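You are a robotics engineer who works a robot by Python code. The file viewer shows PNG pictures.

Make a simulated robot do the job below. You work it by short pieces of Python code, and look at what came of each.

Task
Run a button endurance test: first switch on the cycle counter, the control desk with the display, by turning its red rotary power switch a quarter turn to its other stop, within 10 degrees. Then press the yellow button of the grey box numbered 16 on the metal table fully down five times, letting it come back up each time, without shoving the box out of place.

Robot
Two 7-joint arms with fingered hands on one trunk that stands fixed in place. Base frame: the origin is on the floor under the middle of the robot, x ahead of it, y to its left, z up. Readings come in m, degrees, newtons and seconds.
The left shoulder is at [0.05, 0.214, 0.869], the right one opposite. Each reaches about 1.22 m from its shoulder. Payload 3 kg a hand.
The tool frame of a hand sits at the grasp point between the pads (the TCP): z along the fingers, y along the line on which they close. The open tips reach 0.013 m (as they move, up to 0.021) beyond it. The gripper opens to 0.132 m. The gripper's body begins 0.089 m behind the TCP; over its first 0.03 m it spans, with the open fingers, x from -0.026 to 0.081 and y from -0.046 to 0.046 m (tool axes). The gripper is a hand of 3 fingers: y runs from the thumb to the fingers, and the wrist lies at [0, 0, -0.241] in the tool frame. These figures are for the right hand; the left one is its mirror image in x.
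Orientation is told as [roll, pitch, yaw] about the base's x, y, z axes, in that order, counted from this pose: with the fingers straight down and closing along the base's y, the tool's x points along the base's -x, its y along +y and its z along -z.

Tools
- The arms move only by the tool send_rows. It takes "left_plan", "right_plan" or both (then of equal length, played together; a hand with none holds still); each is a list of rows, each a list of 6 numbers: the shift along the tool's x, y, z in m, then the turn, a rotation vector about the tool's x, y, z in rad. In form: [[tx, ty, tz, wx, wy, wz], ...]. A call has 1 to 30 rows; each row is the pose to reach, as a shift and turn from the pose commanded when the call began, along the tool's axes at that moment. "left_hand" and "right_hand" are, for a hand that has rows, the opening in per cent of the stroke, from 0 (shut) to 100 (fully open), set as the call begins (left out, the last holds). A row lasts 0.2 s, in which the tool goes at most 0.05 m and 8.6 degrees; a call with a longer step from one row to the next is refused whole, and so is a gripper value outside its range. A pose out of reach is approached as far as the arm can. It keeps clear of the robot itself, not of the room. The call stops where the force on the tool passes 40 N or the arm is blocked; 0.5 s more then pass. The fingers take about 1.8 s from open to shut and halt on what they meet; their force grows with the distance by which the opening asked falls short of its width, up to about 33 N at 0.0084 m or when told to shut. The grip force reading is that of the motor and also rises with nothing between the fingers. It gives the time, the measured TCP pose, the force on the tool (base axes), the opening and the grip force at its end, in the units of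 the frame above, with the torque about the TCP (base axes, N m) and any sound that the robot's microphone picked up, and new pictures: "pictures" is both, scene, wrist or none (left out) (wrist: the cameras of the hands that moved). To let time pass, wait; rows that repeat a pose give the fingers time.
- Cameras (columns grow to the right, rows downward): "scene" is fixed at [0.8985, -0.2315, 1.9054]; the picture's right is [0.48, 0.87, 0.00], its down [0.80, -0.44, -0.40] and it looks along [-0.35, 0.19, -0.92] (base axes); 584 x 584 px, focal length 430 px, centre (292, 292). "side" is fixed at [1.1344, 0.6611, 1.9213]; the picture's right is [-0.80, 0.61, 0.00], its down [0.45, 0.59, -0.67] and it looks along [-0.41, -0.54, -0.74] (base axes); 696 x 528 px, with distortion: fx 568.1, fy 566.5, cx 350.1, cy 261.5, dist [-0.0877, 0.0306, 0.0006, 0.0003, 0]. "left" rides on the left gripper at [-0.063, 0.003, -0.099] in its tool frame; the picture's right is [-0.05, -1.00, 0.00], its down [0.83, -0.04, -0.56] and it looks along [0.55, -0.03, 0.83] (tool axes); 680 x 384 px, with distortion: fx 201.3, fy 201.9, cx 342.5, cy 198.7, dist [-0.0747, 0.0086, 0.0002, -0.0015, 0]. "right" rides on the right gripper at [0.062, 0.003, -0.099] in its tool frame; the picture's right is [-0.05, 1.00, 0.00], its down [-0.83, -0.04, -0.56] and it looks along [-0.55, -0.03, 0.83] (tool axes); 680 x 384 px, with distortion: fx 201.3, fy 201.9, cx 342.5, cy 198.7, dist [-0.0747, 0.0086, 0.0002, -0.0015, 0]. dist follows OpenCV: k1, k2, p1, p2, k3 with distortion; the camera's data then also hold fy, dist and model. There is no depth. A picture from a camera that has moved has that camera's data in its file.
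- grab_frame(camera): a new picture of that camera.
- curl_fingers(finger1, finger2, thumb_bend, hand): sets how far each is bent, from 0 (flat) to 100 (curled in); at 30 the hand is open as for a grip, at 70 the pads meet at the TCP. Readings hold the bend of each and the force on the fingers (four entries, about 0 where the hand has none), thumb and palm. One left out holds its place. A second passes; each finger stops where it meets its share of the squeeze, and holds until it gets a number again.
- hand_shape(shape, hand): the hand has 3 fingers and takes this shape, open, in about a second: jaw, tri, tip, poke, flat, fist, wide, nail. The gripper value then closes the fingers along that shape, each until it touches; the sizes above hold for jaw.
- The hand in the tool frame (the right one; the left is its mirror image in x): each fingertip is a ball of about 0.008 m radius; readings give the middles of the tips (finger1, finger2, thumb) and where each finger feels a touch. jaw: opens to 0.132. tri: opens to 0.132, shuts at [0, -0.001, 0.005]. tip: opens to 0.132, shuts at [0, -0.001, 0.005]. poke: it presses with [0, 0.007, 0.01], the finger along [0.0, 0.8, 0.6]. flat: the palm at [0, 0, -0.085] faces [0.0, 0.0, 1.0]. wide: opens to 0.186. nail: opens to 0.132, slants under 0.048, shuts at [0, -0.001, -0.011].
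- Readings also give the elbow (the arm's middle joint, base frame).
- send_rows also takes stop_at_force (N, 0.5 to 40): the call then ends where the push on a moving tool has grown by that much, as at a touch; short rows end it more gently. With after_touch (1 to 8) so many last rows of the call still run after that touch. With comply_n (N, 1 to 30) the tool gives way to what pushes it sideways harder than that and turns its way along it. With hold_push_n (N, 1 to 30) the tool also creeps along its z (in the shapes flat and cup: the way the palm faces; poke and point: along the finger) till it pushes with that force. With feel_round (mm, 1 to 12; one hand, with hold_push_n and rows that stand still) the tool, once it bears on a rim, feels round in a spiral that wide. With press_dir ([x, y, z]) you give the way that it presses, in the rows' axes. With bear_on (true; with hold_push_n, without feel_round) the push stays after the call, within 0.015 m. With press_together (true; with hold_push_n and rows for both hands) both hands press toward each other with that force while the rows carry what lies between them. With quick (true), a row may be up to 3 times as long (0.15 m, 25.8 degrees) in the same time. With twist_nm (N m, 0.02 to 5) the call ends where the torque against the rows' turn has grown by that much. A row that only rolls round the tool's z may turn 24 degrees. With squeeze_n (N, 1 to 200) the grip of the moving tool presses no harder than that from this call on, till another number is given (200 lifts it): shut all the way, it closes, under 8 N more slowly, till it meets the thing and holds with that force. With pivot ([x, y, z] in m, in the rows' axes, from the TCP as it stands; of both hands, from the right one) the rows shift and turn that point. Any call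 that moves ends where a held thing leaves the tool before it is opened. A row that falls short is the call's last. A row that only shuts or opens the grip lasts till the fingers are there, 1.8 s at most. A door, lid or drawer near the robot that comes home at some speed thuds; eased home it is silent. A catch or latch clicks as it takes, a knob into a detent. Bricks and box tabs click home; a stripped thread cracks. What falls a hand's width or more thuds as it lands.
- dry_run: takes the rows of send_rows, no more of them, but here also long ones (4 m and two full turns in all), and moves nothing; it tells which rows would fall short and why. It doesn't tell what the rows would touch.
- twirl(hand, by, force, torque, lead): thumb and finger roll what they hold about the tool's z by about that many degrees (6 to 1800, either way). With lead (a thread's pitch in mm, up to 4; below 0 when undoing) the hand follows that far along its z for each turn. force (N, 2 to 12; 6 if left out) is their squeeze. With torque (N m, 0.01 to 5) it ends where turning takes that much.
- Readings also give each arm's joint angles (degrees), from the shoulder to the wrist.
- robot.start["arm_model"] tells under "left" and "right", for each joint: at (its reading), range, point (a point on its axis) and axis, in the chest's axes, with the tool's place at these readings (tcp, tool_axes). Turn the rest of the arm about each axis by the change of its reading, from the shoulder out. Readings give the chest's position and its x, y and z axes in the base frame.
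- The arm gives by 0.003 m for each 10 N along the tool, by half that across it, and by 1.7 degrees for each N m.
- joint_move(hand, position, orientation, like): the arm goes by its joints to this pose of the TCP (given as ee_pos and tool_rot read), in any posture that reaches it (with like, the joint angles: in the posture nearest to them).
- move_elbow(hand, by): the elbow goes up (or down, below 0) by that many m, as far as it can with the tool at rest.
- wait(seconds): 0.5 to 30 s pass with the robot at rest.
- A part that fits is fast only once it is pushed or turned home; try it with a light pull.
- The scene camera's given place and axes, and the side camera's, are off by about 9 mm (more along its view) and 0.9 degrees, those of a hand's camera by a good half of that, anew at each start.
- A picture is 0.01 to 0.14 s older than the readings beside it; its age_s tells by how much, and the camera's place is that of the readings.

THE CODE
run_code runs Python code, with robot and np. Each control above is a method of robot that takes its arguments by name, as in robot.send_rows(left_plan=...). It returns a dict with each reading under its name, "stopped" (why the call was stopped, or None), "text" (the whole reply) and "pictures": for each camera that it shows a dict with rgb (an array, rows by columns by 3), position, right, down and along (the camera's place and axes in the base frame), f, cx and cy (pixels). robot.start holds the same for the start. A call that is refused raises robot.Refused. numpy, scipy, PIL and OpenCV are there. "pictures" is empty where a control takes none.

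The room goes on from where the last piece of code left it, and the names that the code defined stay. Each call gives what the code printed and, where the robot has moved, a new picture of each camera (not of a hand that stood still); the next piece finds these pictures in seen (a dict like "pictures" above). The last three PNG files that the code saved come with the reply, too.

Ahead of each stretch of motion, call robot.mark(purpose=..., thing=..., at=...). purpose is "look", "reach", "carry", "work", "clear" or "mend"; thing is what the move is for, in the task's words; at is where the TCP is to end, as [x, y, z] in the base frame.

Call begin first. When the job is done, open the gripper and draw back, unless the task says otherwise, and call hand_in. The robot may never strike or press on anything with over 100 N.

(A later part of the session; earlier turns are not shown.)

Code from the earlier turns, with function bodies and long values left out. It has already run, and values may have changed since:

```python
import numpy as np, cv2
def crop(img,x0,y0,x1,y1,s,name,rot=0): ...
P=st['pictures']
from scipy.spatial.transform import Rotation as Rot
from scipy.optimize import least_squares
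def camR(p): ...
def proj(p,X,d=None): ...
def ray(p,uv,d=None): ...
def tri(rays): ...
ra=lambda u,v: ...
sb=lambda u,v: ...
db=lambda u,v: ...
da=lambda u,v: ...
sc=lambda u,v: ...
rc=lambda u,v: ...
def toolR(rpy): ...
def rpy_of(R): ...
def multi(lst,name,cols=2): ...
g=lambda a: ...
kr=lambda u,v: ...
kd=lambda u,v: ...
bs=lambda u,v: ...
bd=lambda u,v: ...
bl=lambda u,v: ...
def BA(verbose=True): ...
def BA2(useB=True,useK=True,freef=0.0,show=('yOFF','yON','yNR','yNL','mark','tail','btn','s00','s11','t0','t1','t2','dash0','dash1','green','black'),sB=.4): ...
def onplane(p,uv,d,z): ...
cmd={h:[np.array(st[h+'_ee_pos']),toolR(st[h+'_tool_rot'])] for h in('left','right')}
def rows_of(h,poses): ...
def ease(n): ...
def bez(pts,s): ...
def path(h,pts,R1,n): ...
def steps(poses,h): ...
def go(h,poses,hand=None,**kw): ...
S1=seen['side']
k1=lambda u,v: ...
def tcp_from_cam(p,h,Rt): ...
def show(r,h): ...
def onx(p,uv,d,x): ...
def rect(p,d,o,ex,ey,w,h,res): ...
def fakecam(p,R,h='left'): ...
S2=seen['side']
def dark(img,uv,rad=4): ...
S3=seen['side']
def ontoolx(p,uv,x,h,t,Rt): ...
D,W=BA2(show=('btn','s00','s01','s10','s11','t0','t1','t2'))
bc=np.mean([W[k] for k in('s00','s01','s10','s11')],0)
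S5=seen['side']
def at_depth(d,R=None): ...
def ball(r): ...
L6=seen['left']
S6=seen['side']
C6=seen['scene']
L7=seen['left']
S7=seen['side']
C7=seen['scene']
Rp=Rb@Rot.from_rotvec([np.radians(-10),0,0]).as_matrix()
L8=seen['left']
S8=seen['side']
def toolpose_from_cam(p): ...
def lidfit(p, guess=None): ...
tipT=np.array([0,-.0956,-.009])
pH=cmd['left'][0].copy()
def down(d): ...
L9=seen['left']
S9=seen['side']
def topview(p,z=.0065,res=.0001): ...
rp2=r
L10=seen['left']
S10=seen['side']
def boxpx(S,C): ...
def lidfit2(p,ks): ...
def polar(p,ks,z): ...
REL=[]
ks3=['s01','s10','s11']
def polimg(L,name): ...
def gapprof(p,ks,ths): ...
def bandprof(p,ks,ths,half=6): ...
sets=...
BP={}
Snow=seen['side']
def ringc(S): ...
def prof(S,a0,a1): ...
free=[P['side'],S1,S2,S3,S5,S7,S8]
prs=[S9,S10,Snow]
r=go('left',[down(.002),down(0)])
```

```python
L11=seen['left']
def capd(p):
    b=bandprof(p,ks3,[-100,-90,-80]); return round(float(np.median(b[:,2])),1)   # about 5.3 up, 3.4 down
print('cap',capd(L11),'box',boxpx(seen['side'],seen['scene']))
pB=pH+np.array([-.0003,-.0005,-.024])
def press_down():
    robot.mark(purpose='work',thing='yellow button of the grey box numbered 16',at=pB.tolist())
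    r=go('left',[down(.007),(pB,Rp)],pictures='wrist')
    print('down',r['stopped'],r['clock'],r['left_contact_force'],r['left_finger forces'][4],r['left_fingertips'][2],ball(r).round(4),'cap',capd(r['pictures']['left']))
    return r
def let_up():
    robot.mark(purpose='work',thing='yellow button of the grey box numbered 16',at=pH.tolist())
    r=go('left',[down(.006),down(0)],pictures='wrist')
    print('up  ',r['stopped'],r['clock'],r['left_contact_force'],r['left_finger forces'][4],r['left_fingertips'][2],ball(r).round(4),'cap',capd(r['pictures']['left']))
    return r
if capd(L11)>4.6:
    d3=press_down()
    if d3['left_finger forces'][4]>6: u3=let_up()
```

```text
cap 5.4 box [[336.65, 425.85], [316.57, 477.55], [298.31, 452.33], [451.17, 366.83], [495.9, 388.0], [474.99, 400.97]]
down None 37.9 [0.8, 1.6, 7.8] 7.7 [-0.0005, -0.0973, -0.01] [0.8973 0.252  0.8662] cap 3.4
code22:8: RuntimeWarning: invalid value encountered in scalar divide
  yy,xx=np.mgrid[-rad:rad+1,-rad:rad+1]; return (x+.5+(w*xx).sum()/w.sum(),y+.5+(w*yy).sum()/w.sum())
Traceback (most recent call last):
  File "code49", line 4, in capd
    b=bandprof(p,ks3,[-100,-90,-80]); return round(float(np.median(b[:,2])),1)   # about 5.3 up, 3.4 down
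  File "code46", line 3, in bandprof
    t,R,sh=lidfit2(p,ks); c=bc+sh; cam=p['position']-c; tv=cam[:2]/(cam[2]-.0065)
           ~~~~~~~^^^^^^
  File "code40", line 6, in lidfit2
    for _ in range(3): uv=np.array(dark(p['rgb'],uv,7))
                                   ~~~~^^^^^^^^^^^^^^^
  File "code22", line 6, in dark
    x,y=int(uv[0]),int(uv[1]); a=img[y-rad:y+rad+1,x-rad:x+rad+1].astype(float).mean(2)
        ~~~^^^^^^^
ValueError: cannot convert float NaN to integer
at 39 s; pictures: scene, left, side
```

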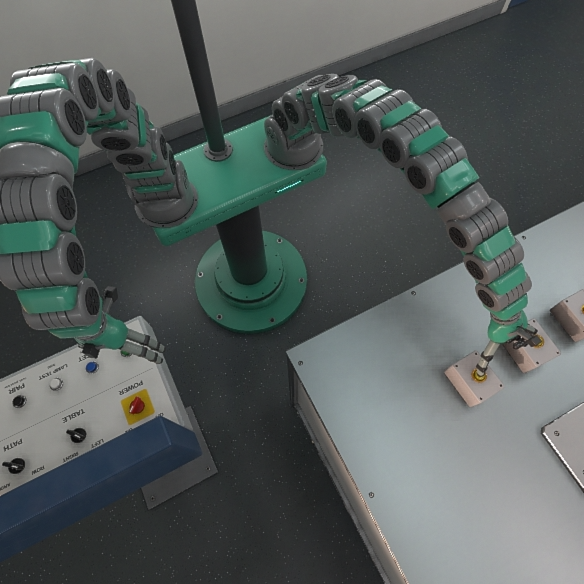

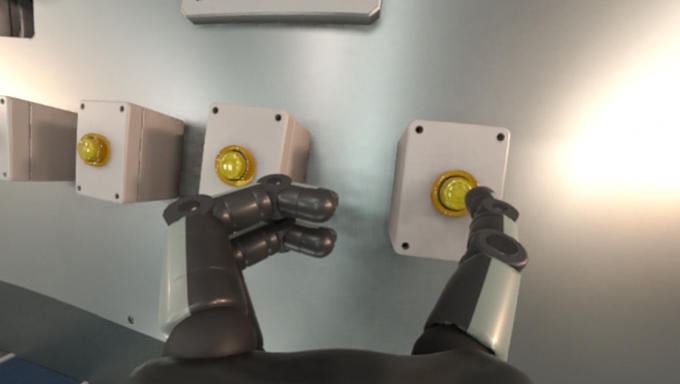

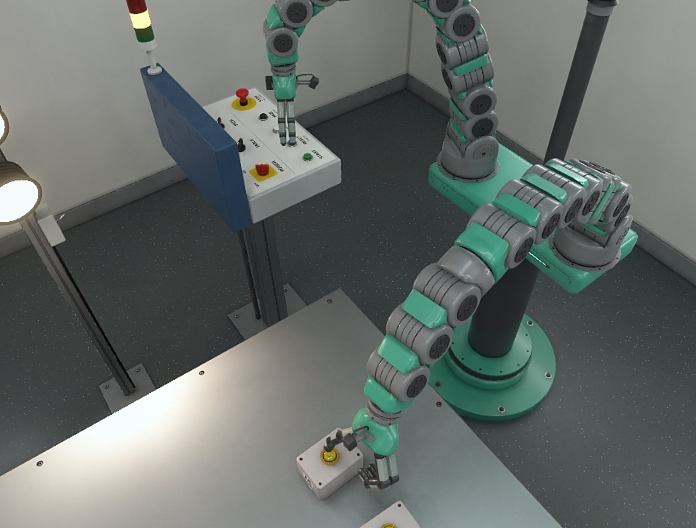

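```python
L12=seen['left']; S12=seen['side']; C12=seen['scene']; Ld3=d3['pictures']['left']
print(d3['text'])
multi([(p['rgb'],380,105,560,285,3.3) for p in(L11,Ld3,L12)],'a.png',3)
def boxpose(S,C,guess):
    def model(x):
        Rz=Rot.from_rotvec([0,0,x[2]]).as_matrix(); return {k:bc+Rz@(W[k]-bc)+[x[0],x[1],0] for k in('s00','s01','s10','s11')}
    obs=[]; x=np.array(guess,float)
    for cam,p,ks in[('side',S,['s00','s11','s10']),('scene',C,['s00','s11','s10'])]:
        for k in ks:
            uv=proj(P[cam],model(x)[k],D[cam])[0]
            for _ in range(3): uv=np.array(dark(p['rgb'],uv,2))
            obs.append((cam,k,uv))
    s=least_squares(lambda x:np.concatenate([proj(P[c],model(x)[k],D[c])[0]-uv for c,k,uv in obs]),x,x_scale=.001,loss='soft_l1',f_scale=.3)
    return (s.x[:2]*1000).round(1),round(np.degrees(s.x[2]),1),np.abs(s.fun).max().round(1)
print('start',boxpose(P['side'],P['scene'],[0,0,0]))
for k,uv in dict(s01=(405,245),s11=(418,129),s10=(500,137)).items():
    o=dark(L12['rgb'],uv,6); print(k,(onplane(L12,o,D['left'],bc[2])-W[k]).round(4))
print(lidfit2(Ld3,ks3)[2],lidfit2(L11,ks3)[2])
print(robot.dry_run(left_plan=[[0,0,0,0,0,0]])['text'],cmd['left'][0]+Rp@tipT)
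```

```text
clock: 37.9
left_ee_pos: [0.8933, 0.3497, 0.8702]
left_tool_rot: [8.7, -29.0, 0.7]
left_contact_force: [0.8, 1.6, 7.8]
left_moment: [-0.76, -0.02, 0.01]
left_gripper_width: 0.0964
left_finger_force: 3.3
left_shape: fingers
left_bend: [80.0, 80.0, 0.0]
left_finger forces: [0.0, 0.1, 0.0, 0.0, 7.7, 0.1]
left_fingertips: [[-0.0118, 0.011, -0.0326], [0.0123, 0.012, -0.0321], [-0.0005, -0.0973, -0.01]]
left_touch: [-, -, [0.0042, -0.1017, -0.0054]]
left_joint angles: [7.7, 19.5, -0.5, 13.0, -8.0, 13.5, 90.9]
left_elbow: [0.5332, 0.2743, 1.2281]
right_ee_pos: [0.5203, -0.4309, 1.0795]
right_tool_rot: [-0.2, -0.1, -35.1]
right_contact_force: [-0.4, 0.1, 0.3]
right_moment: [-0.01, 0.04, -0.01]
right_gripper_width: 0.1313
right_finger_force: 0.1
right_shape: jaw
right_bend: [29.0, 30.0, 30.0]
right_finger forces: [0.0, 0.0, 0.0, 0.1, 0.1, 0.0]
right_fingertips: [[0.0121, 0.0741, 0.0046], [-0.0119, 0.0743, 0.0047], [-0.0003, -0.0756, 0.0038]]
right_joint angles: [21.8, 6.1, 2.2, 19.0, -4.4, 28.6, -77.8]
right_elbow: [0.2996, -0.3349, 1.4417]
left joints allow a turn about the tool's z of: [260.0, -80.0]
chest position: [-0.0006, -0.0004, 0.9544]
chest axes: [[1.0, 0.0001, 0.0001], [-0.0001, 1.0, 0.0], [-0.0001, 0.0, 1.0]]
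start (array([0.2, 0. ]), np.float64(0.0), np.float64(0.2))
s01 [0.0004 0.012  0.0001]
s11 [-0.0009  0.0146 -0.0003]
s10 [0.0008 0.0151 0.0001]
[-0.0020202  -0.00098661 -0.00041902] [-0.00289843 -0.00116514 -0.00141092]
every row is in reach
left fingertips at the last pose, as now bent (base frame): [[0.89, 0.356, 0.926], [0.869, 0.356, 0.914], [0.9, 0.259, 0.883]] [0.90007307 0.25603547 0.88377021]
at 39 s; pictures: scene, side, a.png
```

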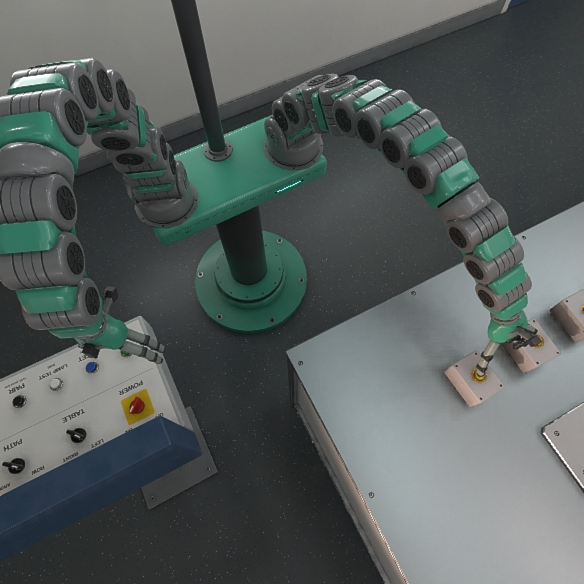

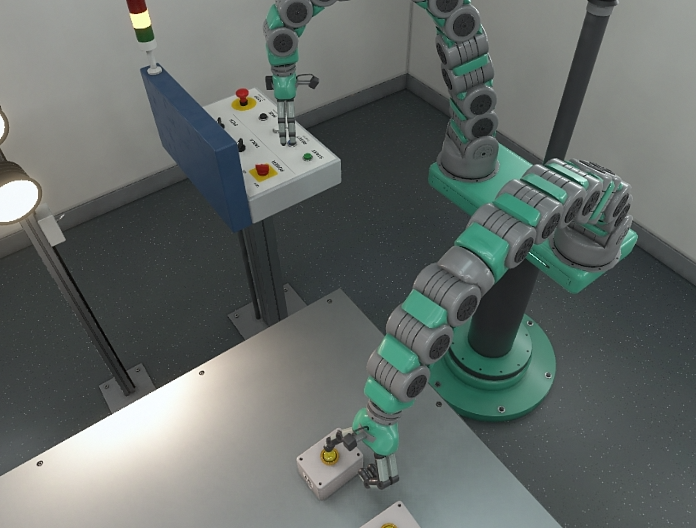

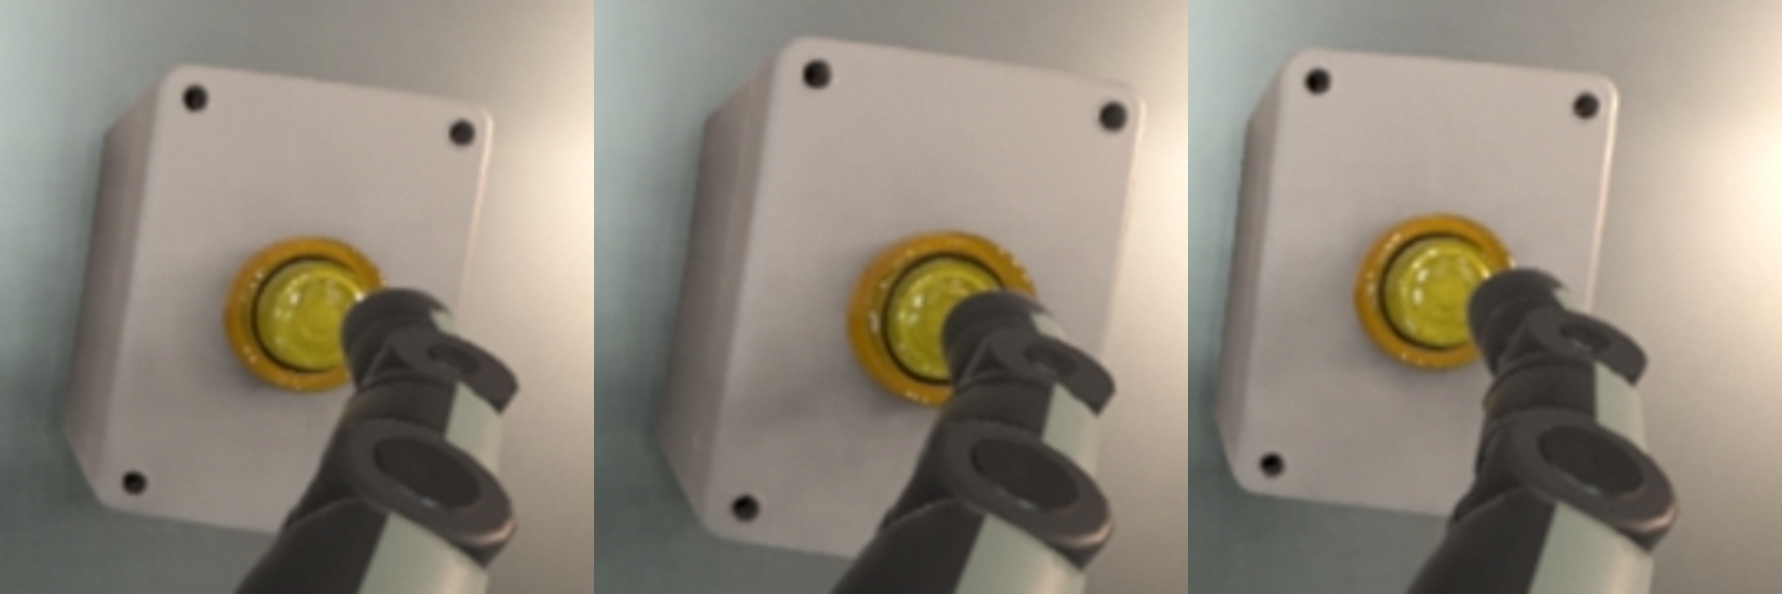

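```python
bp=boxpose(S12,C12,[.002,.015,.03]); print(bp)
multi([(P['side']['rgb'],285,415,375,505,6),(S12['rgb'],285,415,375,505,6)],'a.png')
dx,dy=bp[0]/1000; dth=bp[1]
cnow=bc+[dx,dy,0]
Rg=toolR([0,-29,dth])
tc=np.array([0,0,.005])           # the middle between the tips, in the tool frame
corr=np.array([.0005,0,-.0015])   # commanded minus reached, from the earlier poses
pgrip=np.array([cnow[0]-.002,cnow[1]-.001,.826])-Rg@tc+corr
ppre=pgrip+[0,0,.075]
print(pgrip,robot.dry_run(left_plan=rows_of('left',[(ppre,Rg),(pgrip,Rg),(pgrip-[dx,dy,0],toolR([0,-29,0]))]))['text'])
```

```text
(array([ 2.9, 13.8]), np.float64(1.5), np.float64(0.3))
[0.90036822 0.26941876 0.8288731 ] every row is in reach
left fingertips at the last pose, as now bent (base frame): [[0.891, 0.266, 0.863], [0.87, 0.266, 0.851], [0.893, 0.163, 0.835]]
at 39 s; pictures: scene, side, a.png
```

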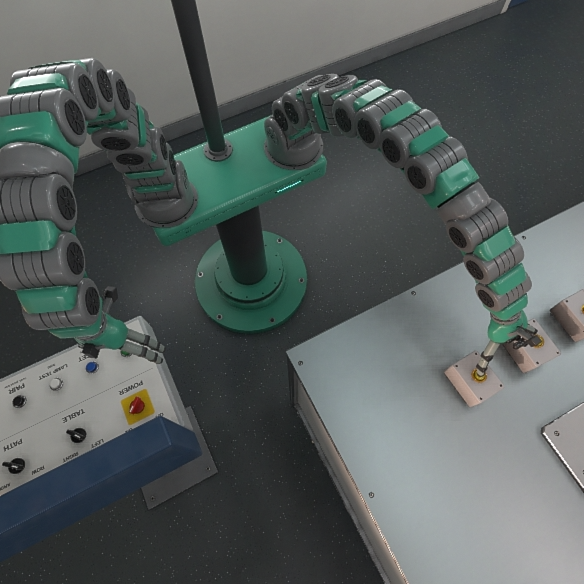

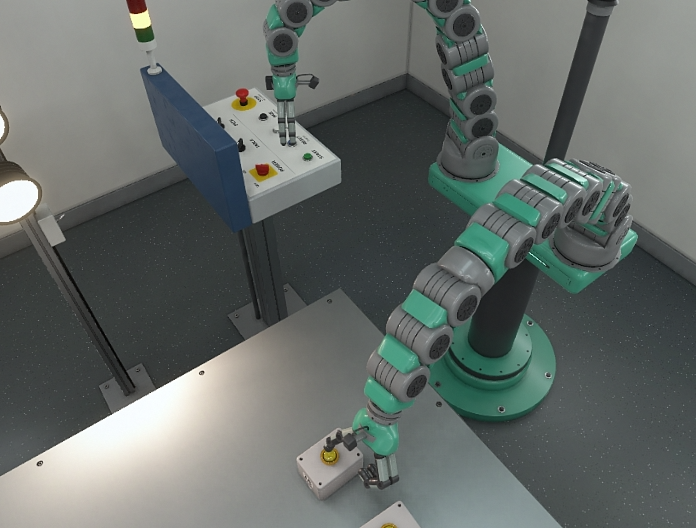

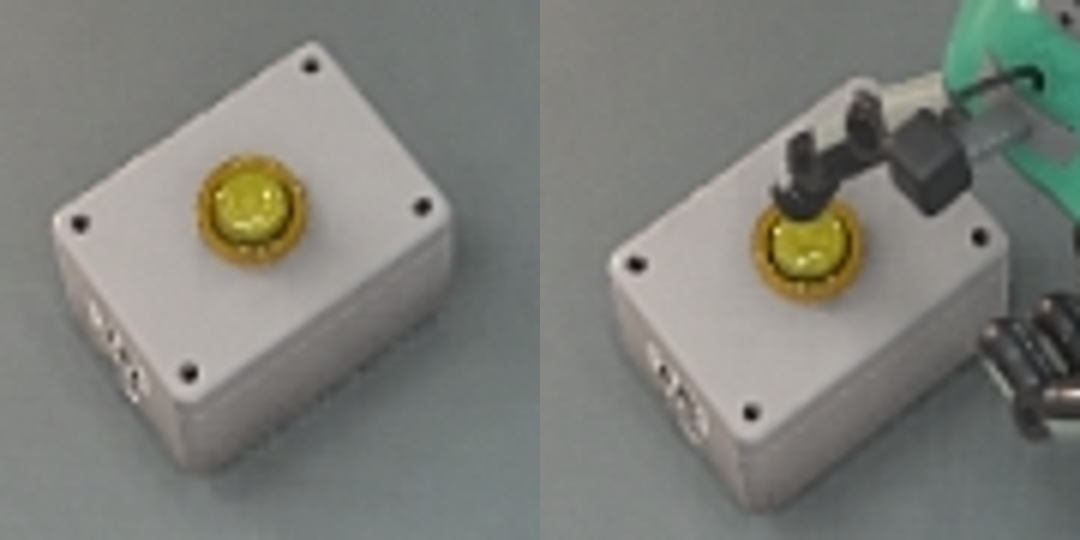

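```python
def camh(p):
    o=[dark(p['rgb'],uv,5) for uv in[(215,110),(278,118)]]
    return np.round(o,2).tolist()
print([camh(p) for p in(L8,L11,L12)])
robot.mark(purpose='mend',thing='grey box numbered 16',at=pgrip.tolist())
p0=cmd['left'][0]
r=go('left',path('left',[(p0+ppre)/2+[0,.02,.02],ppre],Rg,6))
r=robot.hand_shape(shape='jaw',hand='left')
print(r['left_fingertips'],r['left_bend'],r['left_gripper_width'])
if r['left_gripper_width']>.115:
    r=go('left',path('left',[pgrip],Rg,6),hand=90)
show(r,'left')
```

```text
[[[216.77, 112.78], [279.91, 120.6]], [[216.38, 111.17], [279.09, 118.65]], [[215.49, 110.44], [278.34, 117.83]]]
[[-0.0118, 0.0715, 0.0068], [0.0121, 0.0737, 0.0057], [0.0005, -0.0762, 0.0037]] [31.0, 31.0, 31.0] 0.1309
None
clock: 42.9
left_ee_pos: [0.9, 0.2672, 0.8287]
left_tool_rot: [0.3, -29.2, 1.2]
left_contact_force: [0.0, 0.6, 1.1]
left_moment: [0.02, 0.03, -0.01]
left_gripper_width: 0.1192
left_finger_force: 0.0
left_shape: jaw
left_bend: [34.0, 34.0, 34.0]
left_finger forces: [0.1, 0.0, 0.0, 0.0, 0.1, 0.0]
left_fingertips: [[-0.012, 0.0661, 0.0063], [0.0116, 0.0673, 0.0067], [0.0004, -0.0686, 0.0049]]
left_joint angles: [2.1, 20.2, 1.6, 13.7, 0.2, 11.8, 86.0]
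left_elbow: [0.5436, 0.2509, 1.2048]
left joints allow a turn about the tool's z of: [270.0, -100.0]
at 43 s; pictures: scene, left, side
```

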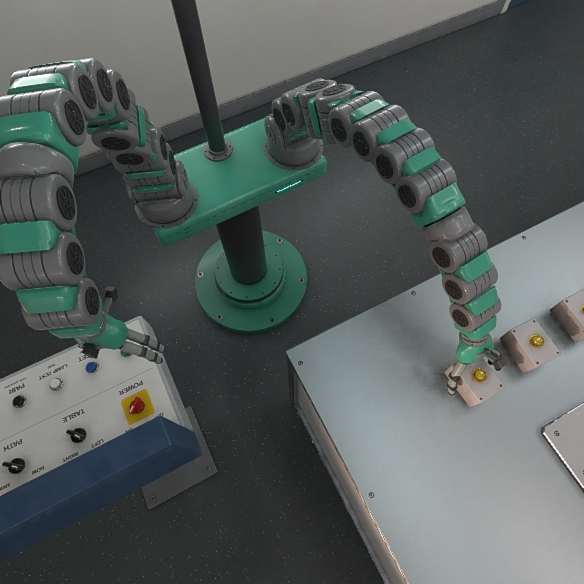

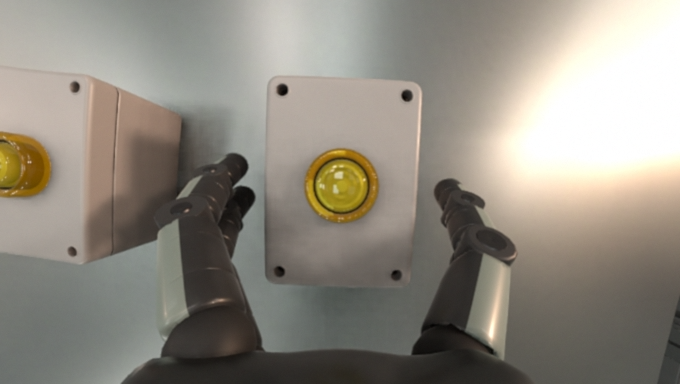

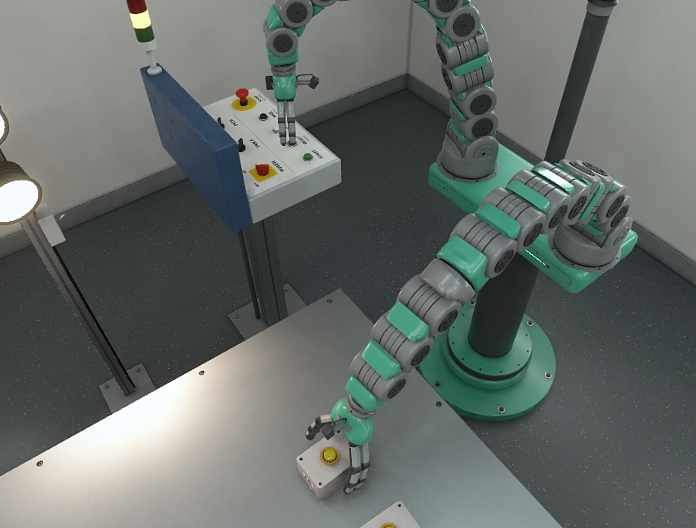

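```python
pback=pgrip-[dx,dy,0]; Rback=toolR([0,-29,0])
robot.mark(purpose='mend',thing='grey box numbered 16',at=pback.tolist())
r=go('left',[tuple(cmd['left'])],hand=0,squeeze_n=10)
print(r['left_gripper_width'],r['left_finger forces'],r['left_contact_force'],r['left_fingertips'])
if .06<r['left_gripper_width']<.085:
    r=go('left',path('left',[pback],Rback,4))
show(r,'left')
```

```text
0.0759 [5.1, 3.8, 0.1, 0.1, 9.3, 0.1] [0.1, -0.4, 0.2] [[-0.0122, 0.0455, 0.0047], [0.0116, 0.0462, 0.005], [0.0002, -0.0469, 0.004]]
None
clock: 46.9
left_ee_pos: [0.8976, 0.255, 0.8286]
left_tool_rot: [0.0, -29.2, -0.1]
left_contact_force: [0.0, 1.1, 0.3]
left_moment: [0.03, 0.03, 0.02]
left_gripper_width: 0.0754
left_finger_force: 9.7
left_shape: jaw
left_bend: [47.0, 47.0, 48.0]
left_finger forces: [5.4, 3.9, 0.0, 0.1, 8.7, 0.1]
left_fingertips: [[-0.0122, 0.0455, 0.0047], [0.0116, 0.0462, 0.005], [0.0001, -0.0453, 0.0038]]
left_touch: [[-0.0121, 0.04, 0.0043], [0.0106, 0.0404, 0.0049], [0.0, -0.0396, 0.0042]]
left_joint angles: [1.4, 20.0, 1.5, 14.0, 0.9, 11.6, 84.9]
left_elbow: [0.5431, 0.2428, 1.2027]
left joints allow a turn about the tool's z of: [250.0, -80.0]
at 47 s; pictures: scene, left, side
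```

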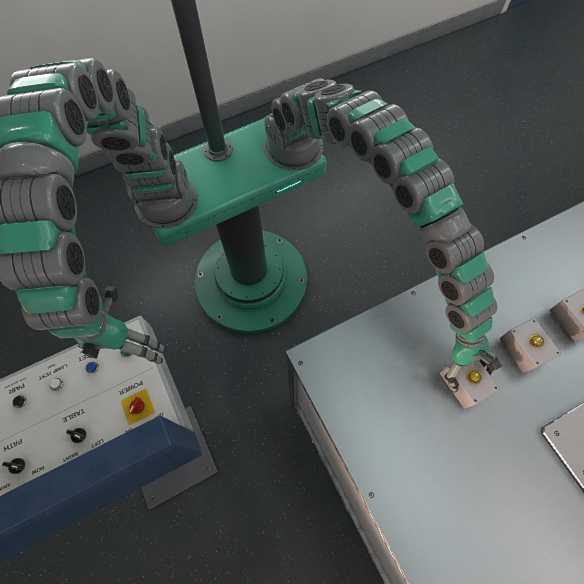

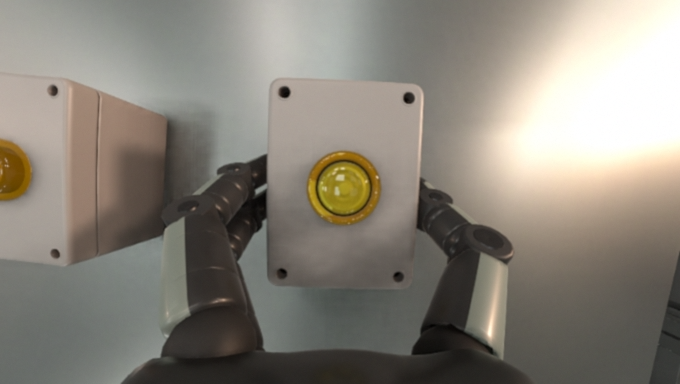

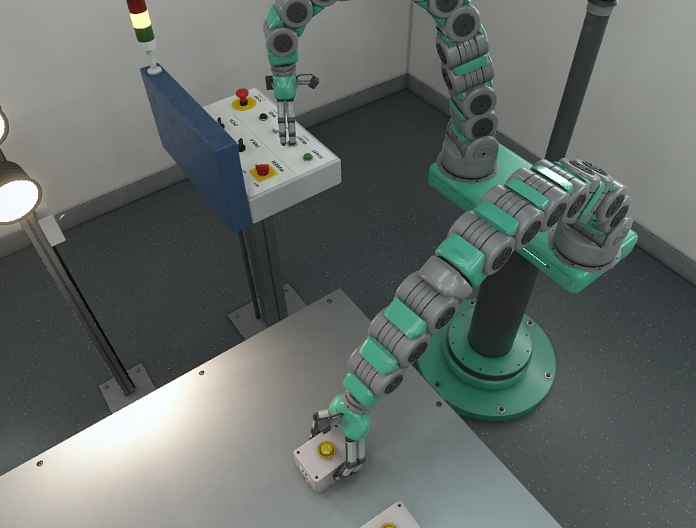

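```python
def boxpose2(S,C,guess=(0,0,0),use=(('side',('s11','s10')),('scene',('s11','s10')))):
    def model(x):
        Rz=Rot.from_rotvec([0,0,x[2]]).as_matrix(); return {k:bc+Rz@(W[k]-bc)+[x[0],x[1],0] for k in('s00','s01','s10','s11')}
    obs=[]; x=np.array(guess,float)
    for cam,ks in use:
        p=S if cam=='side' else C
        for k in ks:
            uv=proj(P[cam],model(x)[k],D[cam])[0]
            for _ in range(4): uv=np.array(dark(p['rgb'],uv,2))
            obs.append((cam,k,uv))
    s=least_squares(lambda x:np.concatenate([proj(P[c],model(x)[k],D[c])[0]-uv for c,k,uv in obs]),x,x_scale=.001,loss='soft_l1',f_scale=.3)
    return (s.x[:2]*1000).round(1),round(np.degrees(s.x[2]),1),np.abs(s.fun).max().round(1)
multi([(P['side']['rgb'],285,415,375,505,6),(seen['side']['rgb'],285,415,375,505,6),(P['scene']['rgb'],430,335,520,425,6),(seen['scene']['rgb'],430,335,520,425,6)],'a.png')
print(boxpose2(P['side'],P['scene'])); print(boxpose2(seen['side'],seen['scene']))
```

```text
(array([0.2, 0.1]), np.float64(-0.1), np.float64(0.2))
(array([0.4, 0. ]), np.float64(0.5), np.float64(0.2))
at 47 s; pictures: a.png
```

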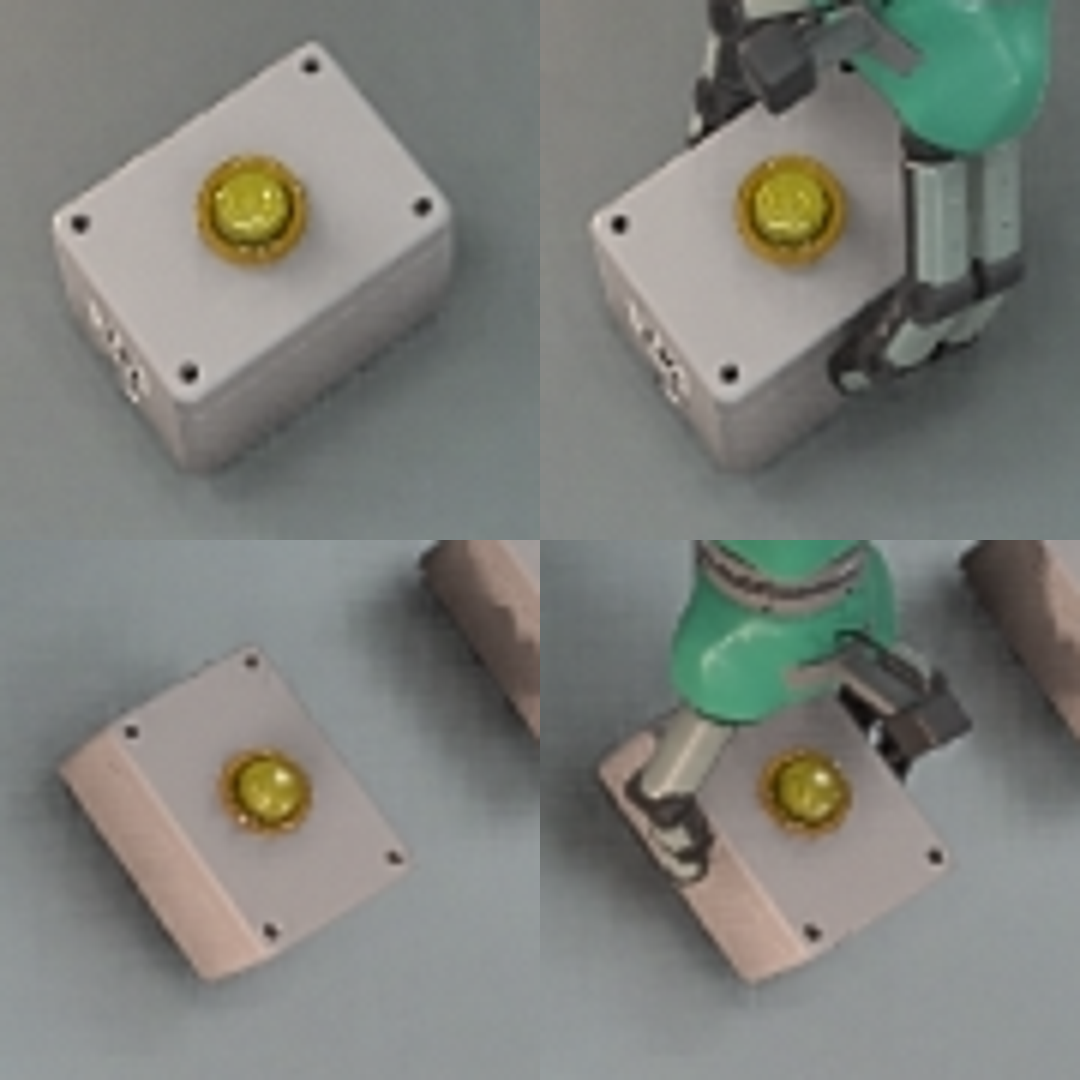

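```python
p0,Rr=cmd['left']
pup=p0+[0,.005,.08]
robot.mark(purpose='clear',thing='grey box numbered 16',at=pup.tolist())
r=go('left',[(p0,Rr),(p0,Rr)]+path('left',[p0+[0,0,.05],pup],Rr,5),hand=100,squeeze_n=200)
print(r['left_gripper_width'],r['left_ee_pos'],r['left_contact_force'])
robot.mark(purpose='reach',thing='yellow button of the grey box numbered 16',at=pH.tolist())
r=robot.curl_fingers(finger1=100,finger2=100,thumb_bend=0,hand='left')
show(r,'left')
```

```text
0.1312 [0.8973, 0.2621, 0.9084] [-0.4, 0.7, 0.8]
None
clock: 51.4
left_ee_pos: [0.8976, 0.2621, 0.9086]
left_tool_rot: [0.0, -29.2, -0.1]
left_contact_force: [0.3, -1.6, -0.4]
left_mean force: [-0.06, -0.01, 0.37]
left_moment: [0.0, 0.05, -0.02]
left_gripper_width: 0.0858
left_finger_force: 0.0
left_shape: fingers
left_bend: [73.0, 73.0, 32.0]
left_finger forces: [0.0, 0.1, 0.1, 0.1, 0.0, 0.0]
left_fingertips: [[-0.0115, 0.0031, 0.0007], [0.012, 0.0025, 0.0028], [-0.0002, -0.0973, -0.0091]]
left_joint angles: [1.8, 18.5, 1.6, 12.6, 0.7, 15.0, 84.8]
left_elbow: [0.5255, 0.2466, 1.2514]
at 51 s; pictures: scene, left, side
```

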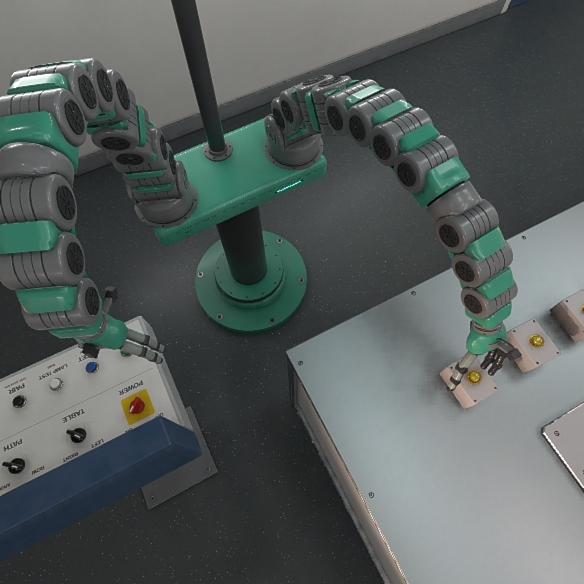

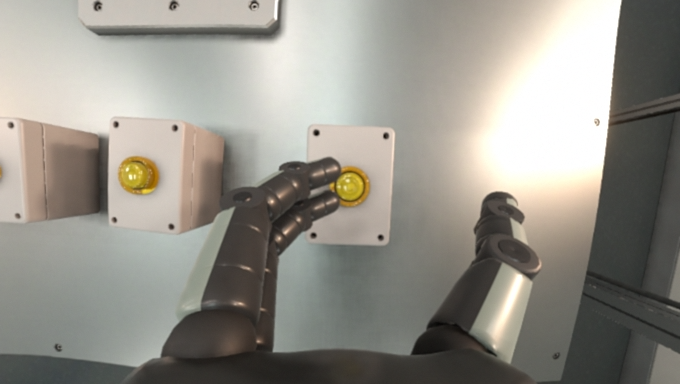

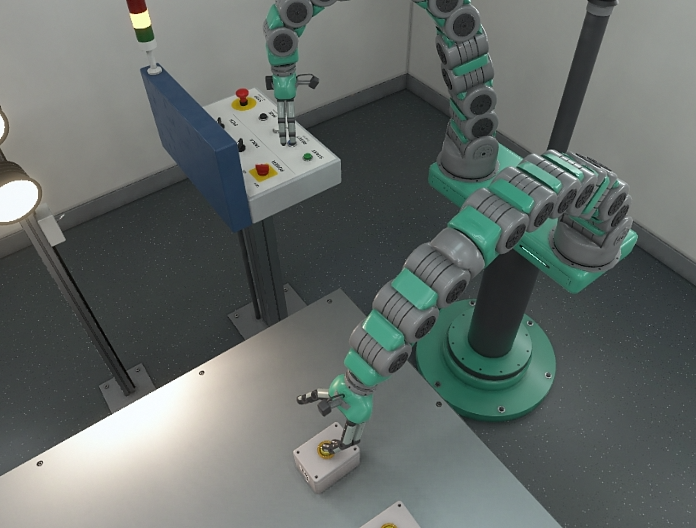

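```python
p0,Rr=cmd['left']
r=go('left',path('left',[pH+[0,-.015,.02],pH],Rp,7)); r13=r
show(r,'left'); print(ball(r))
```

```text
None
clock: 53.1
left_ee_pos: [0.8958, 0.3493, 0.8902]
left_tool_rot: [9.7, -29.0, -0.2]
left_contact_force: [0.7, -0.9, 0.5]
left_moment: [0.0, 0.01, -0.01]
left_gripper_width: 0.0676
left_finger_force: 0.0
left_shape: fingers
left_bend: [100.0, 100.0, 0.0]
left_finger forces: [0.0, 0.1, 0.0, 0.1, 0.1, 0.1]
left_fingertips: [[-0.0123, -0.0228, -0.0436], [0.0119, -0.0222, -0.0437], [0.0004, -0.0958, -0.01]]
left_joint angles: [7.7, 19.2, -0.7, 12.5, -8.5, 14.3, 90.8]
left_elbow: [0.5301, 0.271, 1.2375]
left joints allow a turn about the tool's z of: [260.0, -80.0]
[0.89816129 0.25317589 0.88450975]
at 53 s; pictures: scene, left, side
```

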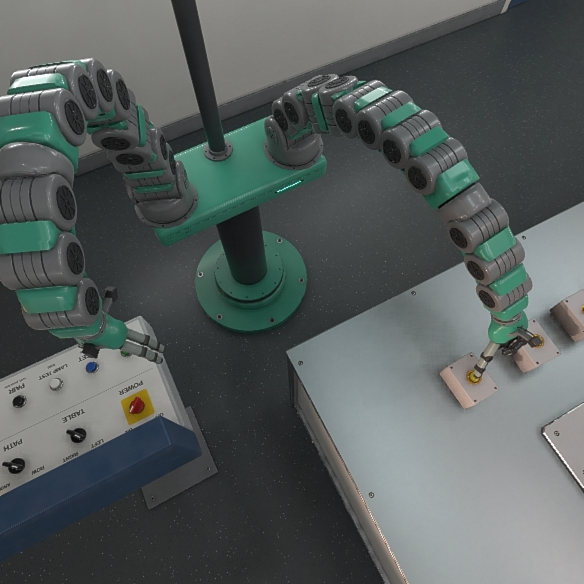

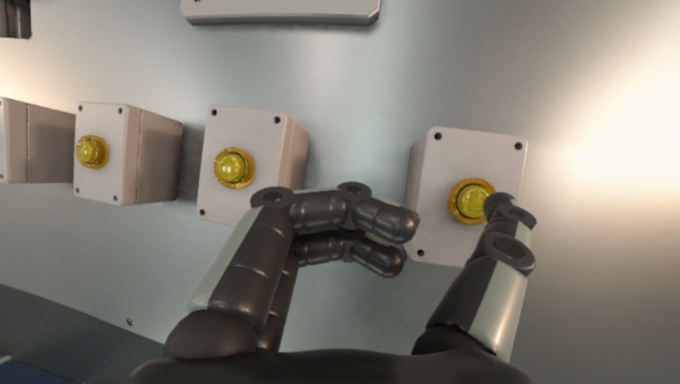

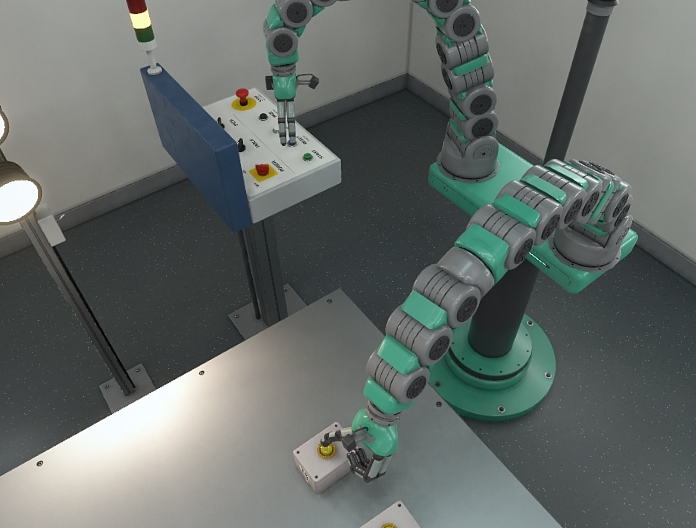

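```python
L13=seen['left']
print('box',boxpose2(seen['side'],seen['scene']),'cap',capd(L13))
t,R,sh=lidfit2(L13,ks3); rel=t+R@np.array(r13['left_fingertips'][2])-(bc+sh); print('ball rel. lid',rel.round(4))
adj=np.array([np.clip(-rel[0],-.003,.003),np.clip(.002-rel[1],-.003,.004),0]); print(adj)
pT=pH+adj
def stroke(extra=None):
    dn=lambda d,y=0:(pT+[0,y,-d],Rp)
    robot.mark(purpose='work',thing='yellow button of the grey box numbered 16',at=pT.tolist())
    r=go('left',[dn(.011),dn(.0235),dn(.0235),dn(.006,-.001),dn(0)],pictures='wrist')
    print(r['stopped'],r['clock'],r['left_contact_force'],r['left_finger forces'][4],r['left_fingertips'][2],r['left_bend'],ball(r).round(4),[l for l in r['text'].split('\n') if 'heard' in l])
    return r
if .034<rel[2]<.040: s4=stroke()
```

```text
box (array([ 0.6, -1.1]), np.float64(0.8), np.float64(0.2)) cap 5.2
ball rel. lid [-0.0007 -0.0012  0.0377]
[0.00065158 0.00322698 0.        ]
None 54.6 [0.1, 0.7, 0.9] 0.0 [-0.0003, -0.0942, -0.0077] [100.0, 100.0, 0.0] [0.9018 0.2581 0.8835] []
at 55 s; pictures: scene, side
```

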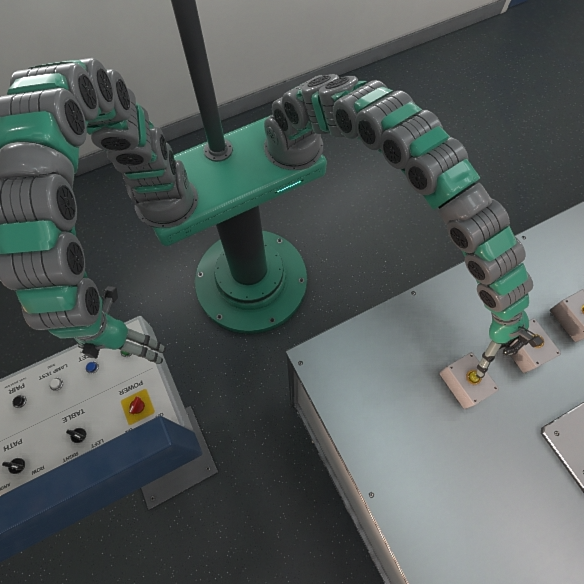

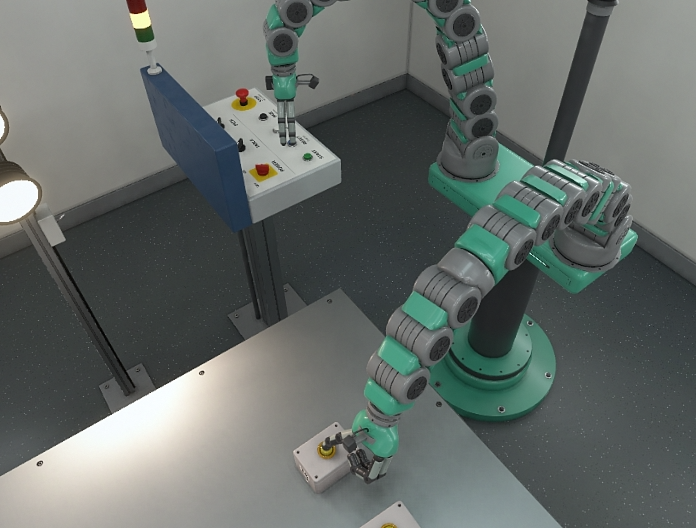

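```python
L14=seen['left']
multi([(p['rgb'],380,105,560,285,3.3) for p in(L13,L14)],'a.png',2)
print('box',boxpose2(seen['side'],seen['scene'])); print('cap',capd(L14),lidfit2(L14,ks3)[2])
```

```text
box (array([ 0.6, -1. ]), np.float64(0.8), np.float64(0.2))
cap 5.5 [-0.00105091 -0.00148665  0.00017567]
at 55 s; pictures: a.png
```

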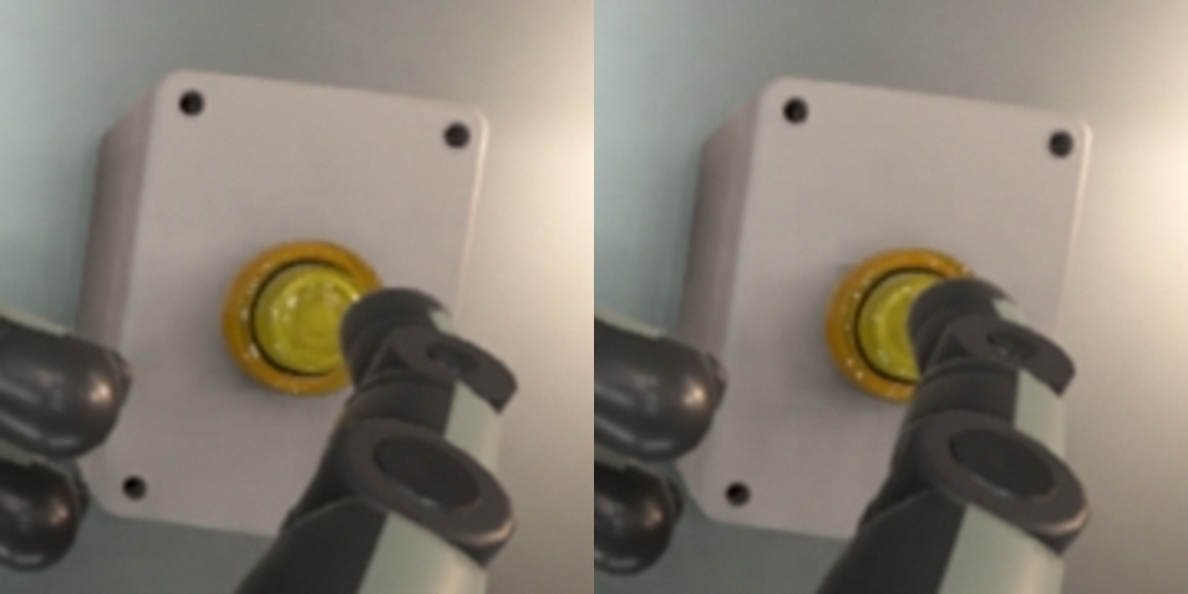

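```python
s5=stroke()
L15=s5['pictures']['left']
print('cap',capd(L15),lidfit2(L15,ks3)[2])
Sx=robot.grab_frame(camera='side')['pictures']['side']; Cx=robot.grab_frame(camera='scene')['pictures']['scene']
print('box',boxpose2(Sx,Cx))
R5=robot.grab_frame(camera='right')['pictures']['right']; crop(R5['rgb'],250,130,480,360,4,'c.png',180)
multi([(p['rgb'],380,105,560,285,3.3) for p in(L14,L15)],'a.png',2)
```

```text
None 56.1 [1.3, -0.8, -0.1] 0.0 [-0.0006, -0.0954, -0.0075] [100.0, 100.0, 3.0] [0.9003 0.2573 0.8843] []
cap 1.7 [-0.00198394 -0.00256218 -0.00033415]
box (array([ 0.6, -1.1]), np.float64(0.8), np.float64(0.2))
at 56 s; pictures: scene, side, c.png, a.png
```

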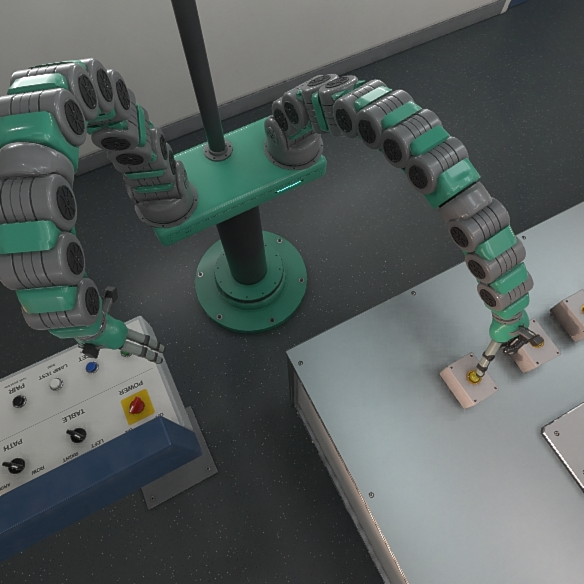

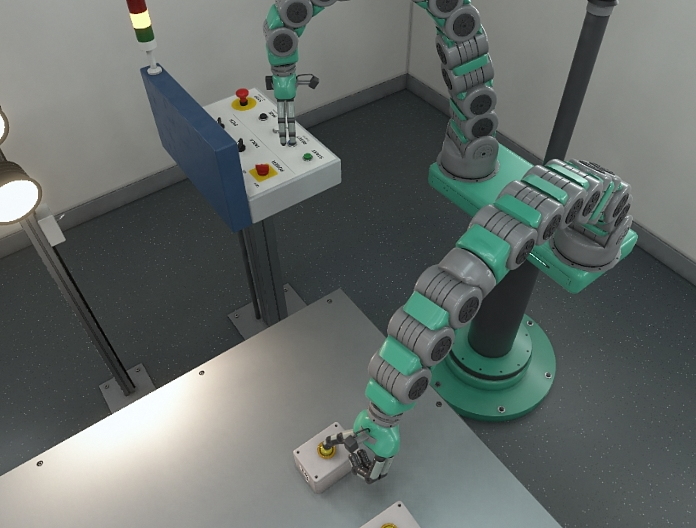

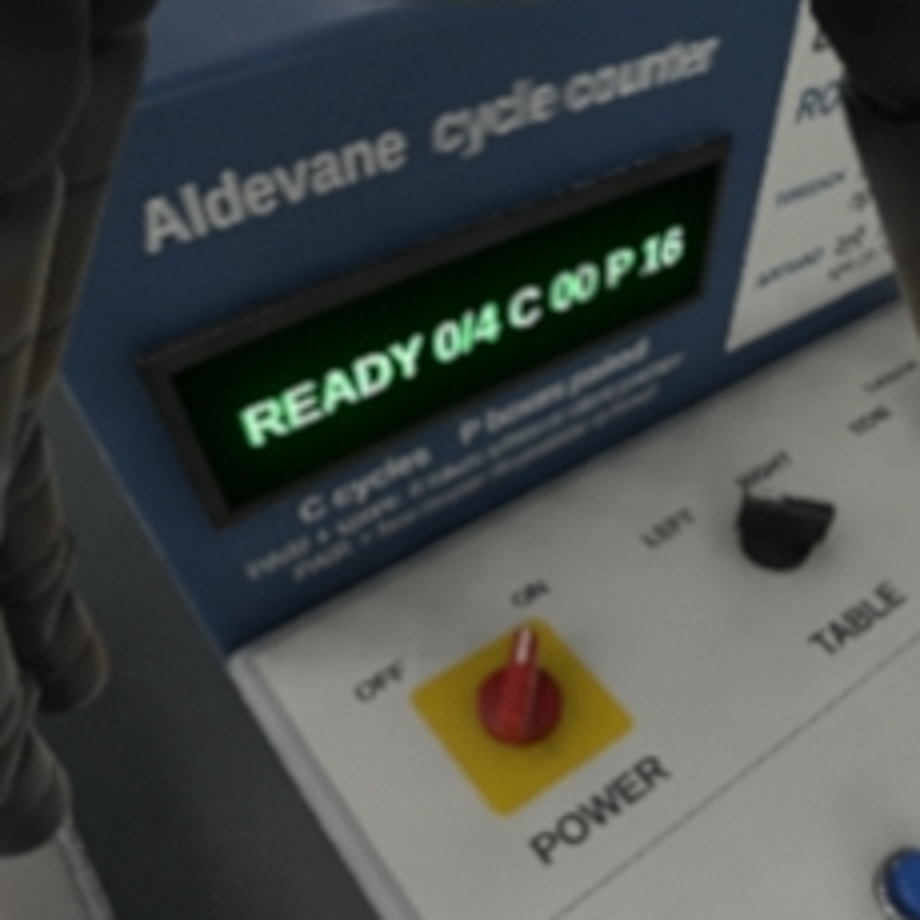

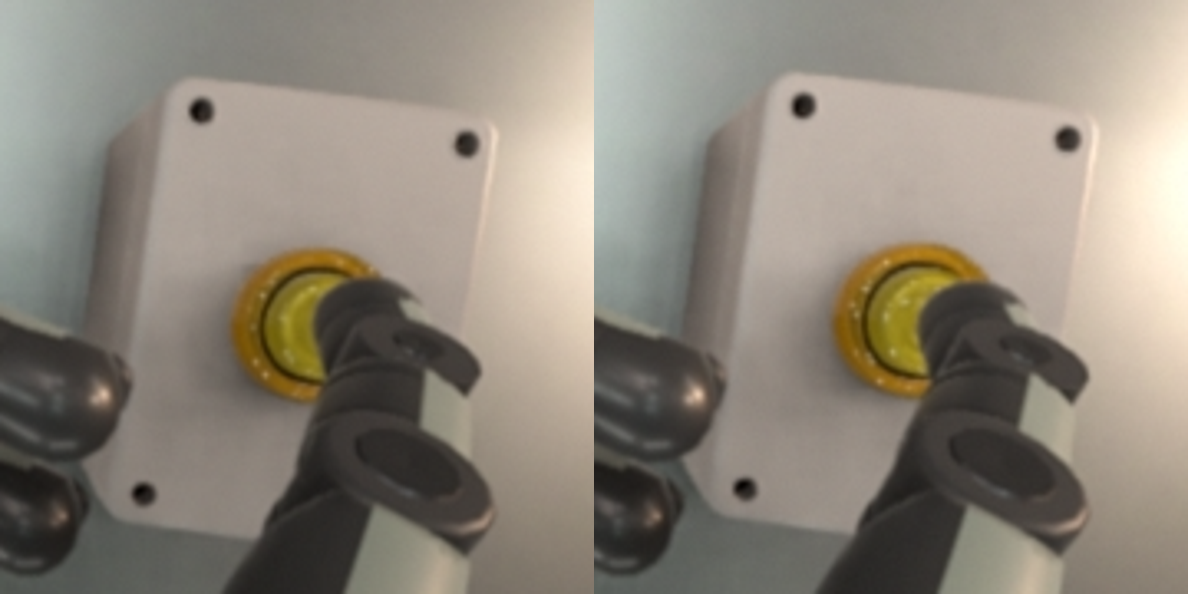

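```python
p0,Rr=cmd['left']
pend=np.array([.72,.30,1.05])
robot.mark(purpose='clear',thing='yellow button of the grey box numbered 16',at=pend.tolist())
r=go('left',path('left',[p0+[-.005,0,.04]],Rr,3))
p1=cmd['left'][0]
r=go('left',path('left',[p1+[-.04,0,.07],pend],toolR([0,-20,0]),10),hand=100)
show(r,'left')
```

```text
None
clock: 59.4
left_ee_pos: [0.7182, 0.2972, 1.0492]
left_tool_rot: [0.2, -20.4, 0.0]
left_contact_force: [-0.1, 1.0, 0.3]
left_moment: [-0.01, 0.0, 0.01]
left_gripper_width: 0.1318
left_finger_force: 0.0
left_shape: jaw
left_bend: [30.0, 30.0, 30.0]
left_finger forces: [0.0, 0.1, 0.1, 0.0, 0.1, 0.0]
left_fingertips: [[-0.0123, 0.0732, 0.0052], [0.012, 0.0739, 0.0049], [0.0002, -0.0752, 0.0043]]
left_joint angles: [2.2, 9.1, 5.0, 18.2, -7.1, 19.8, 84.1]
left_elbow: [0.3834, 0.2773, 1.396]
left joints allow a turn about the tool's z of: [260.0, -100.0]
at 59 s; pictures: scene, left, side
```

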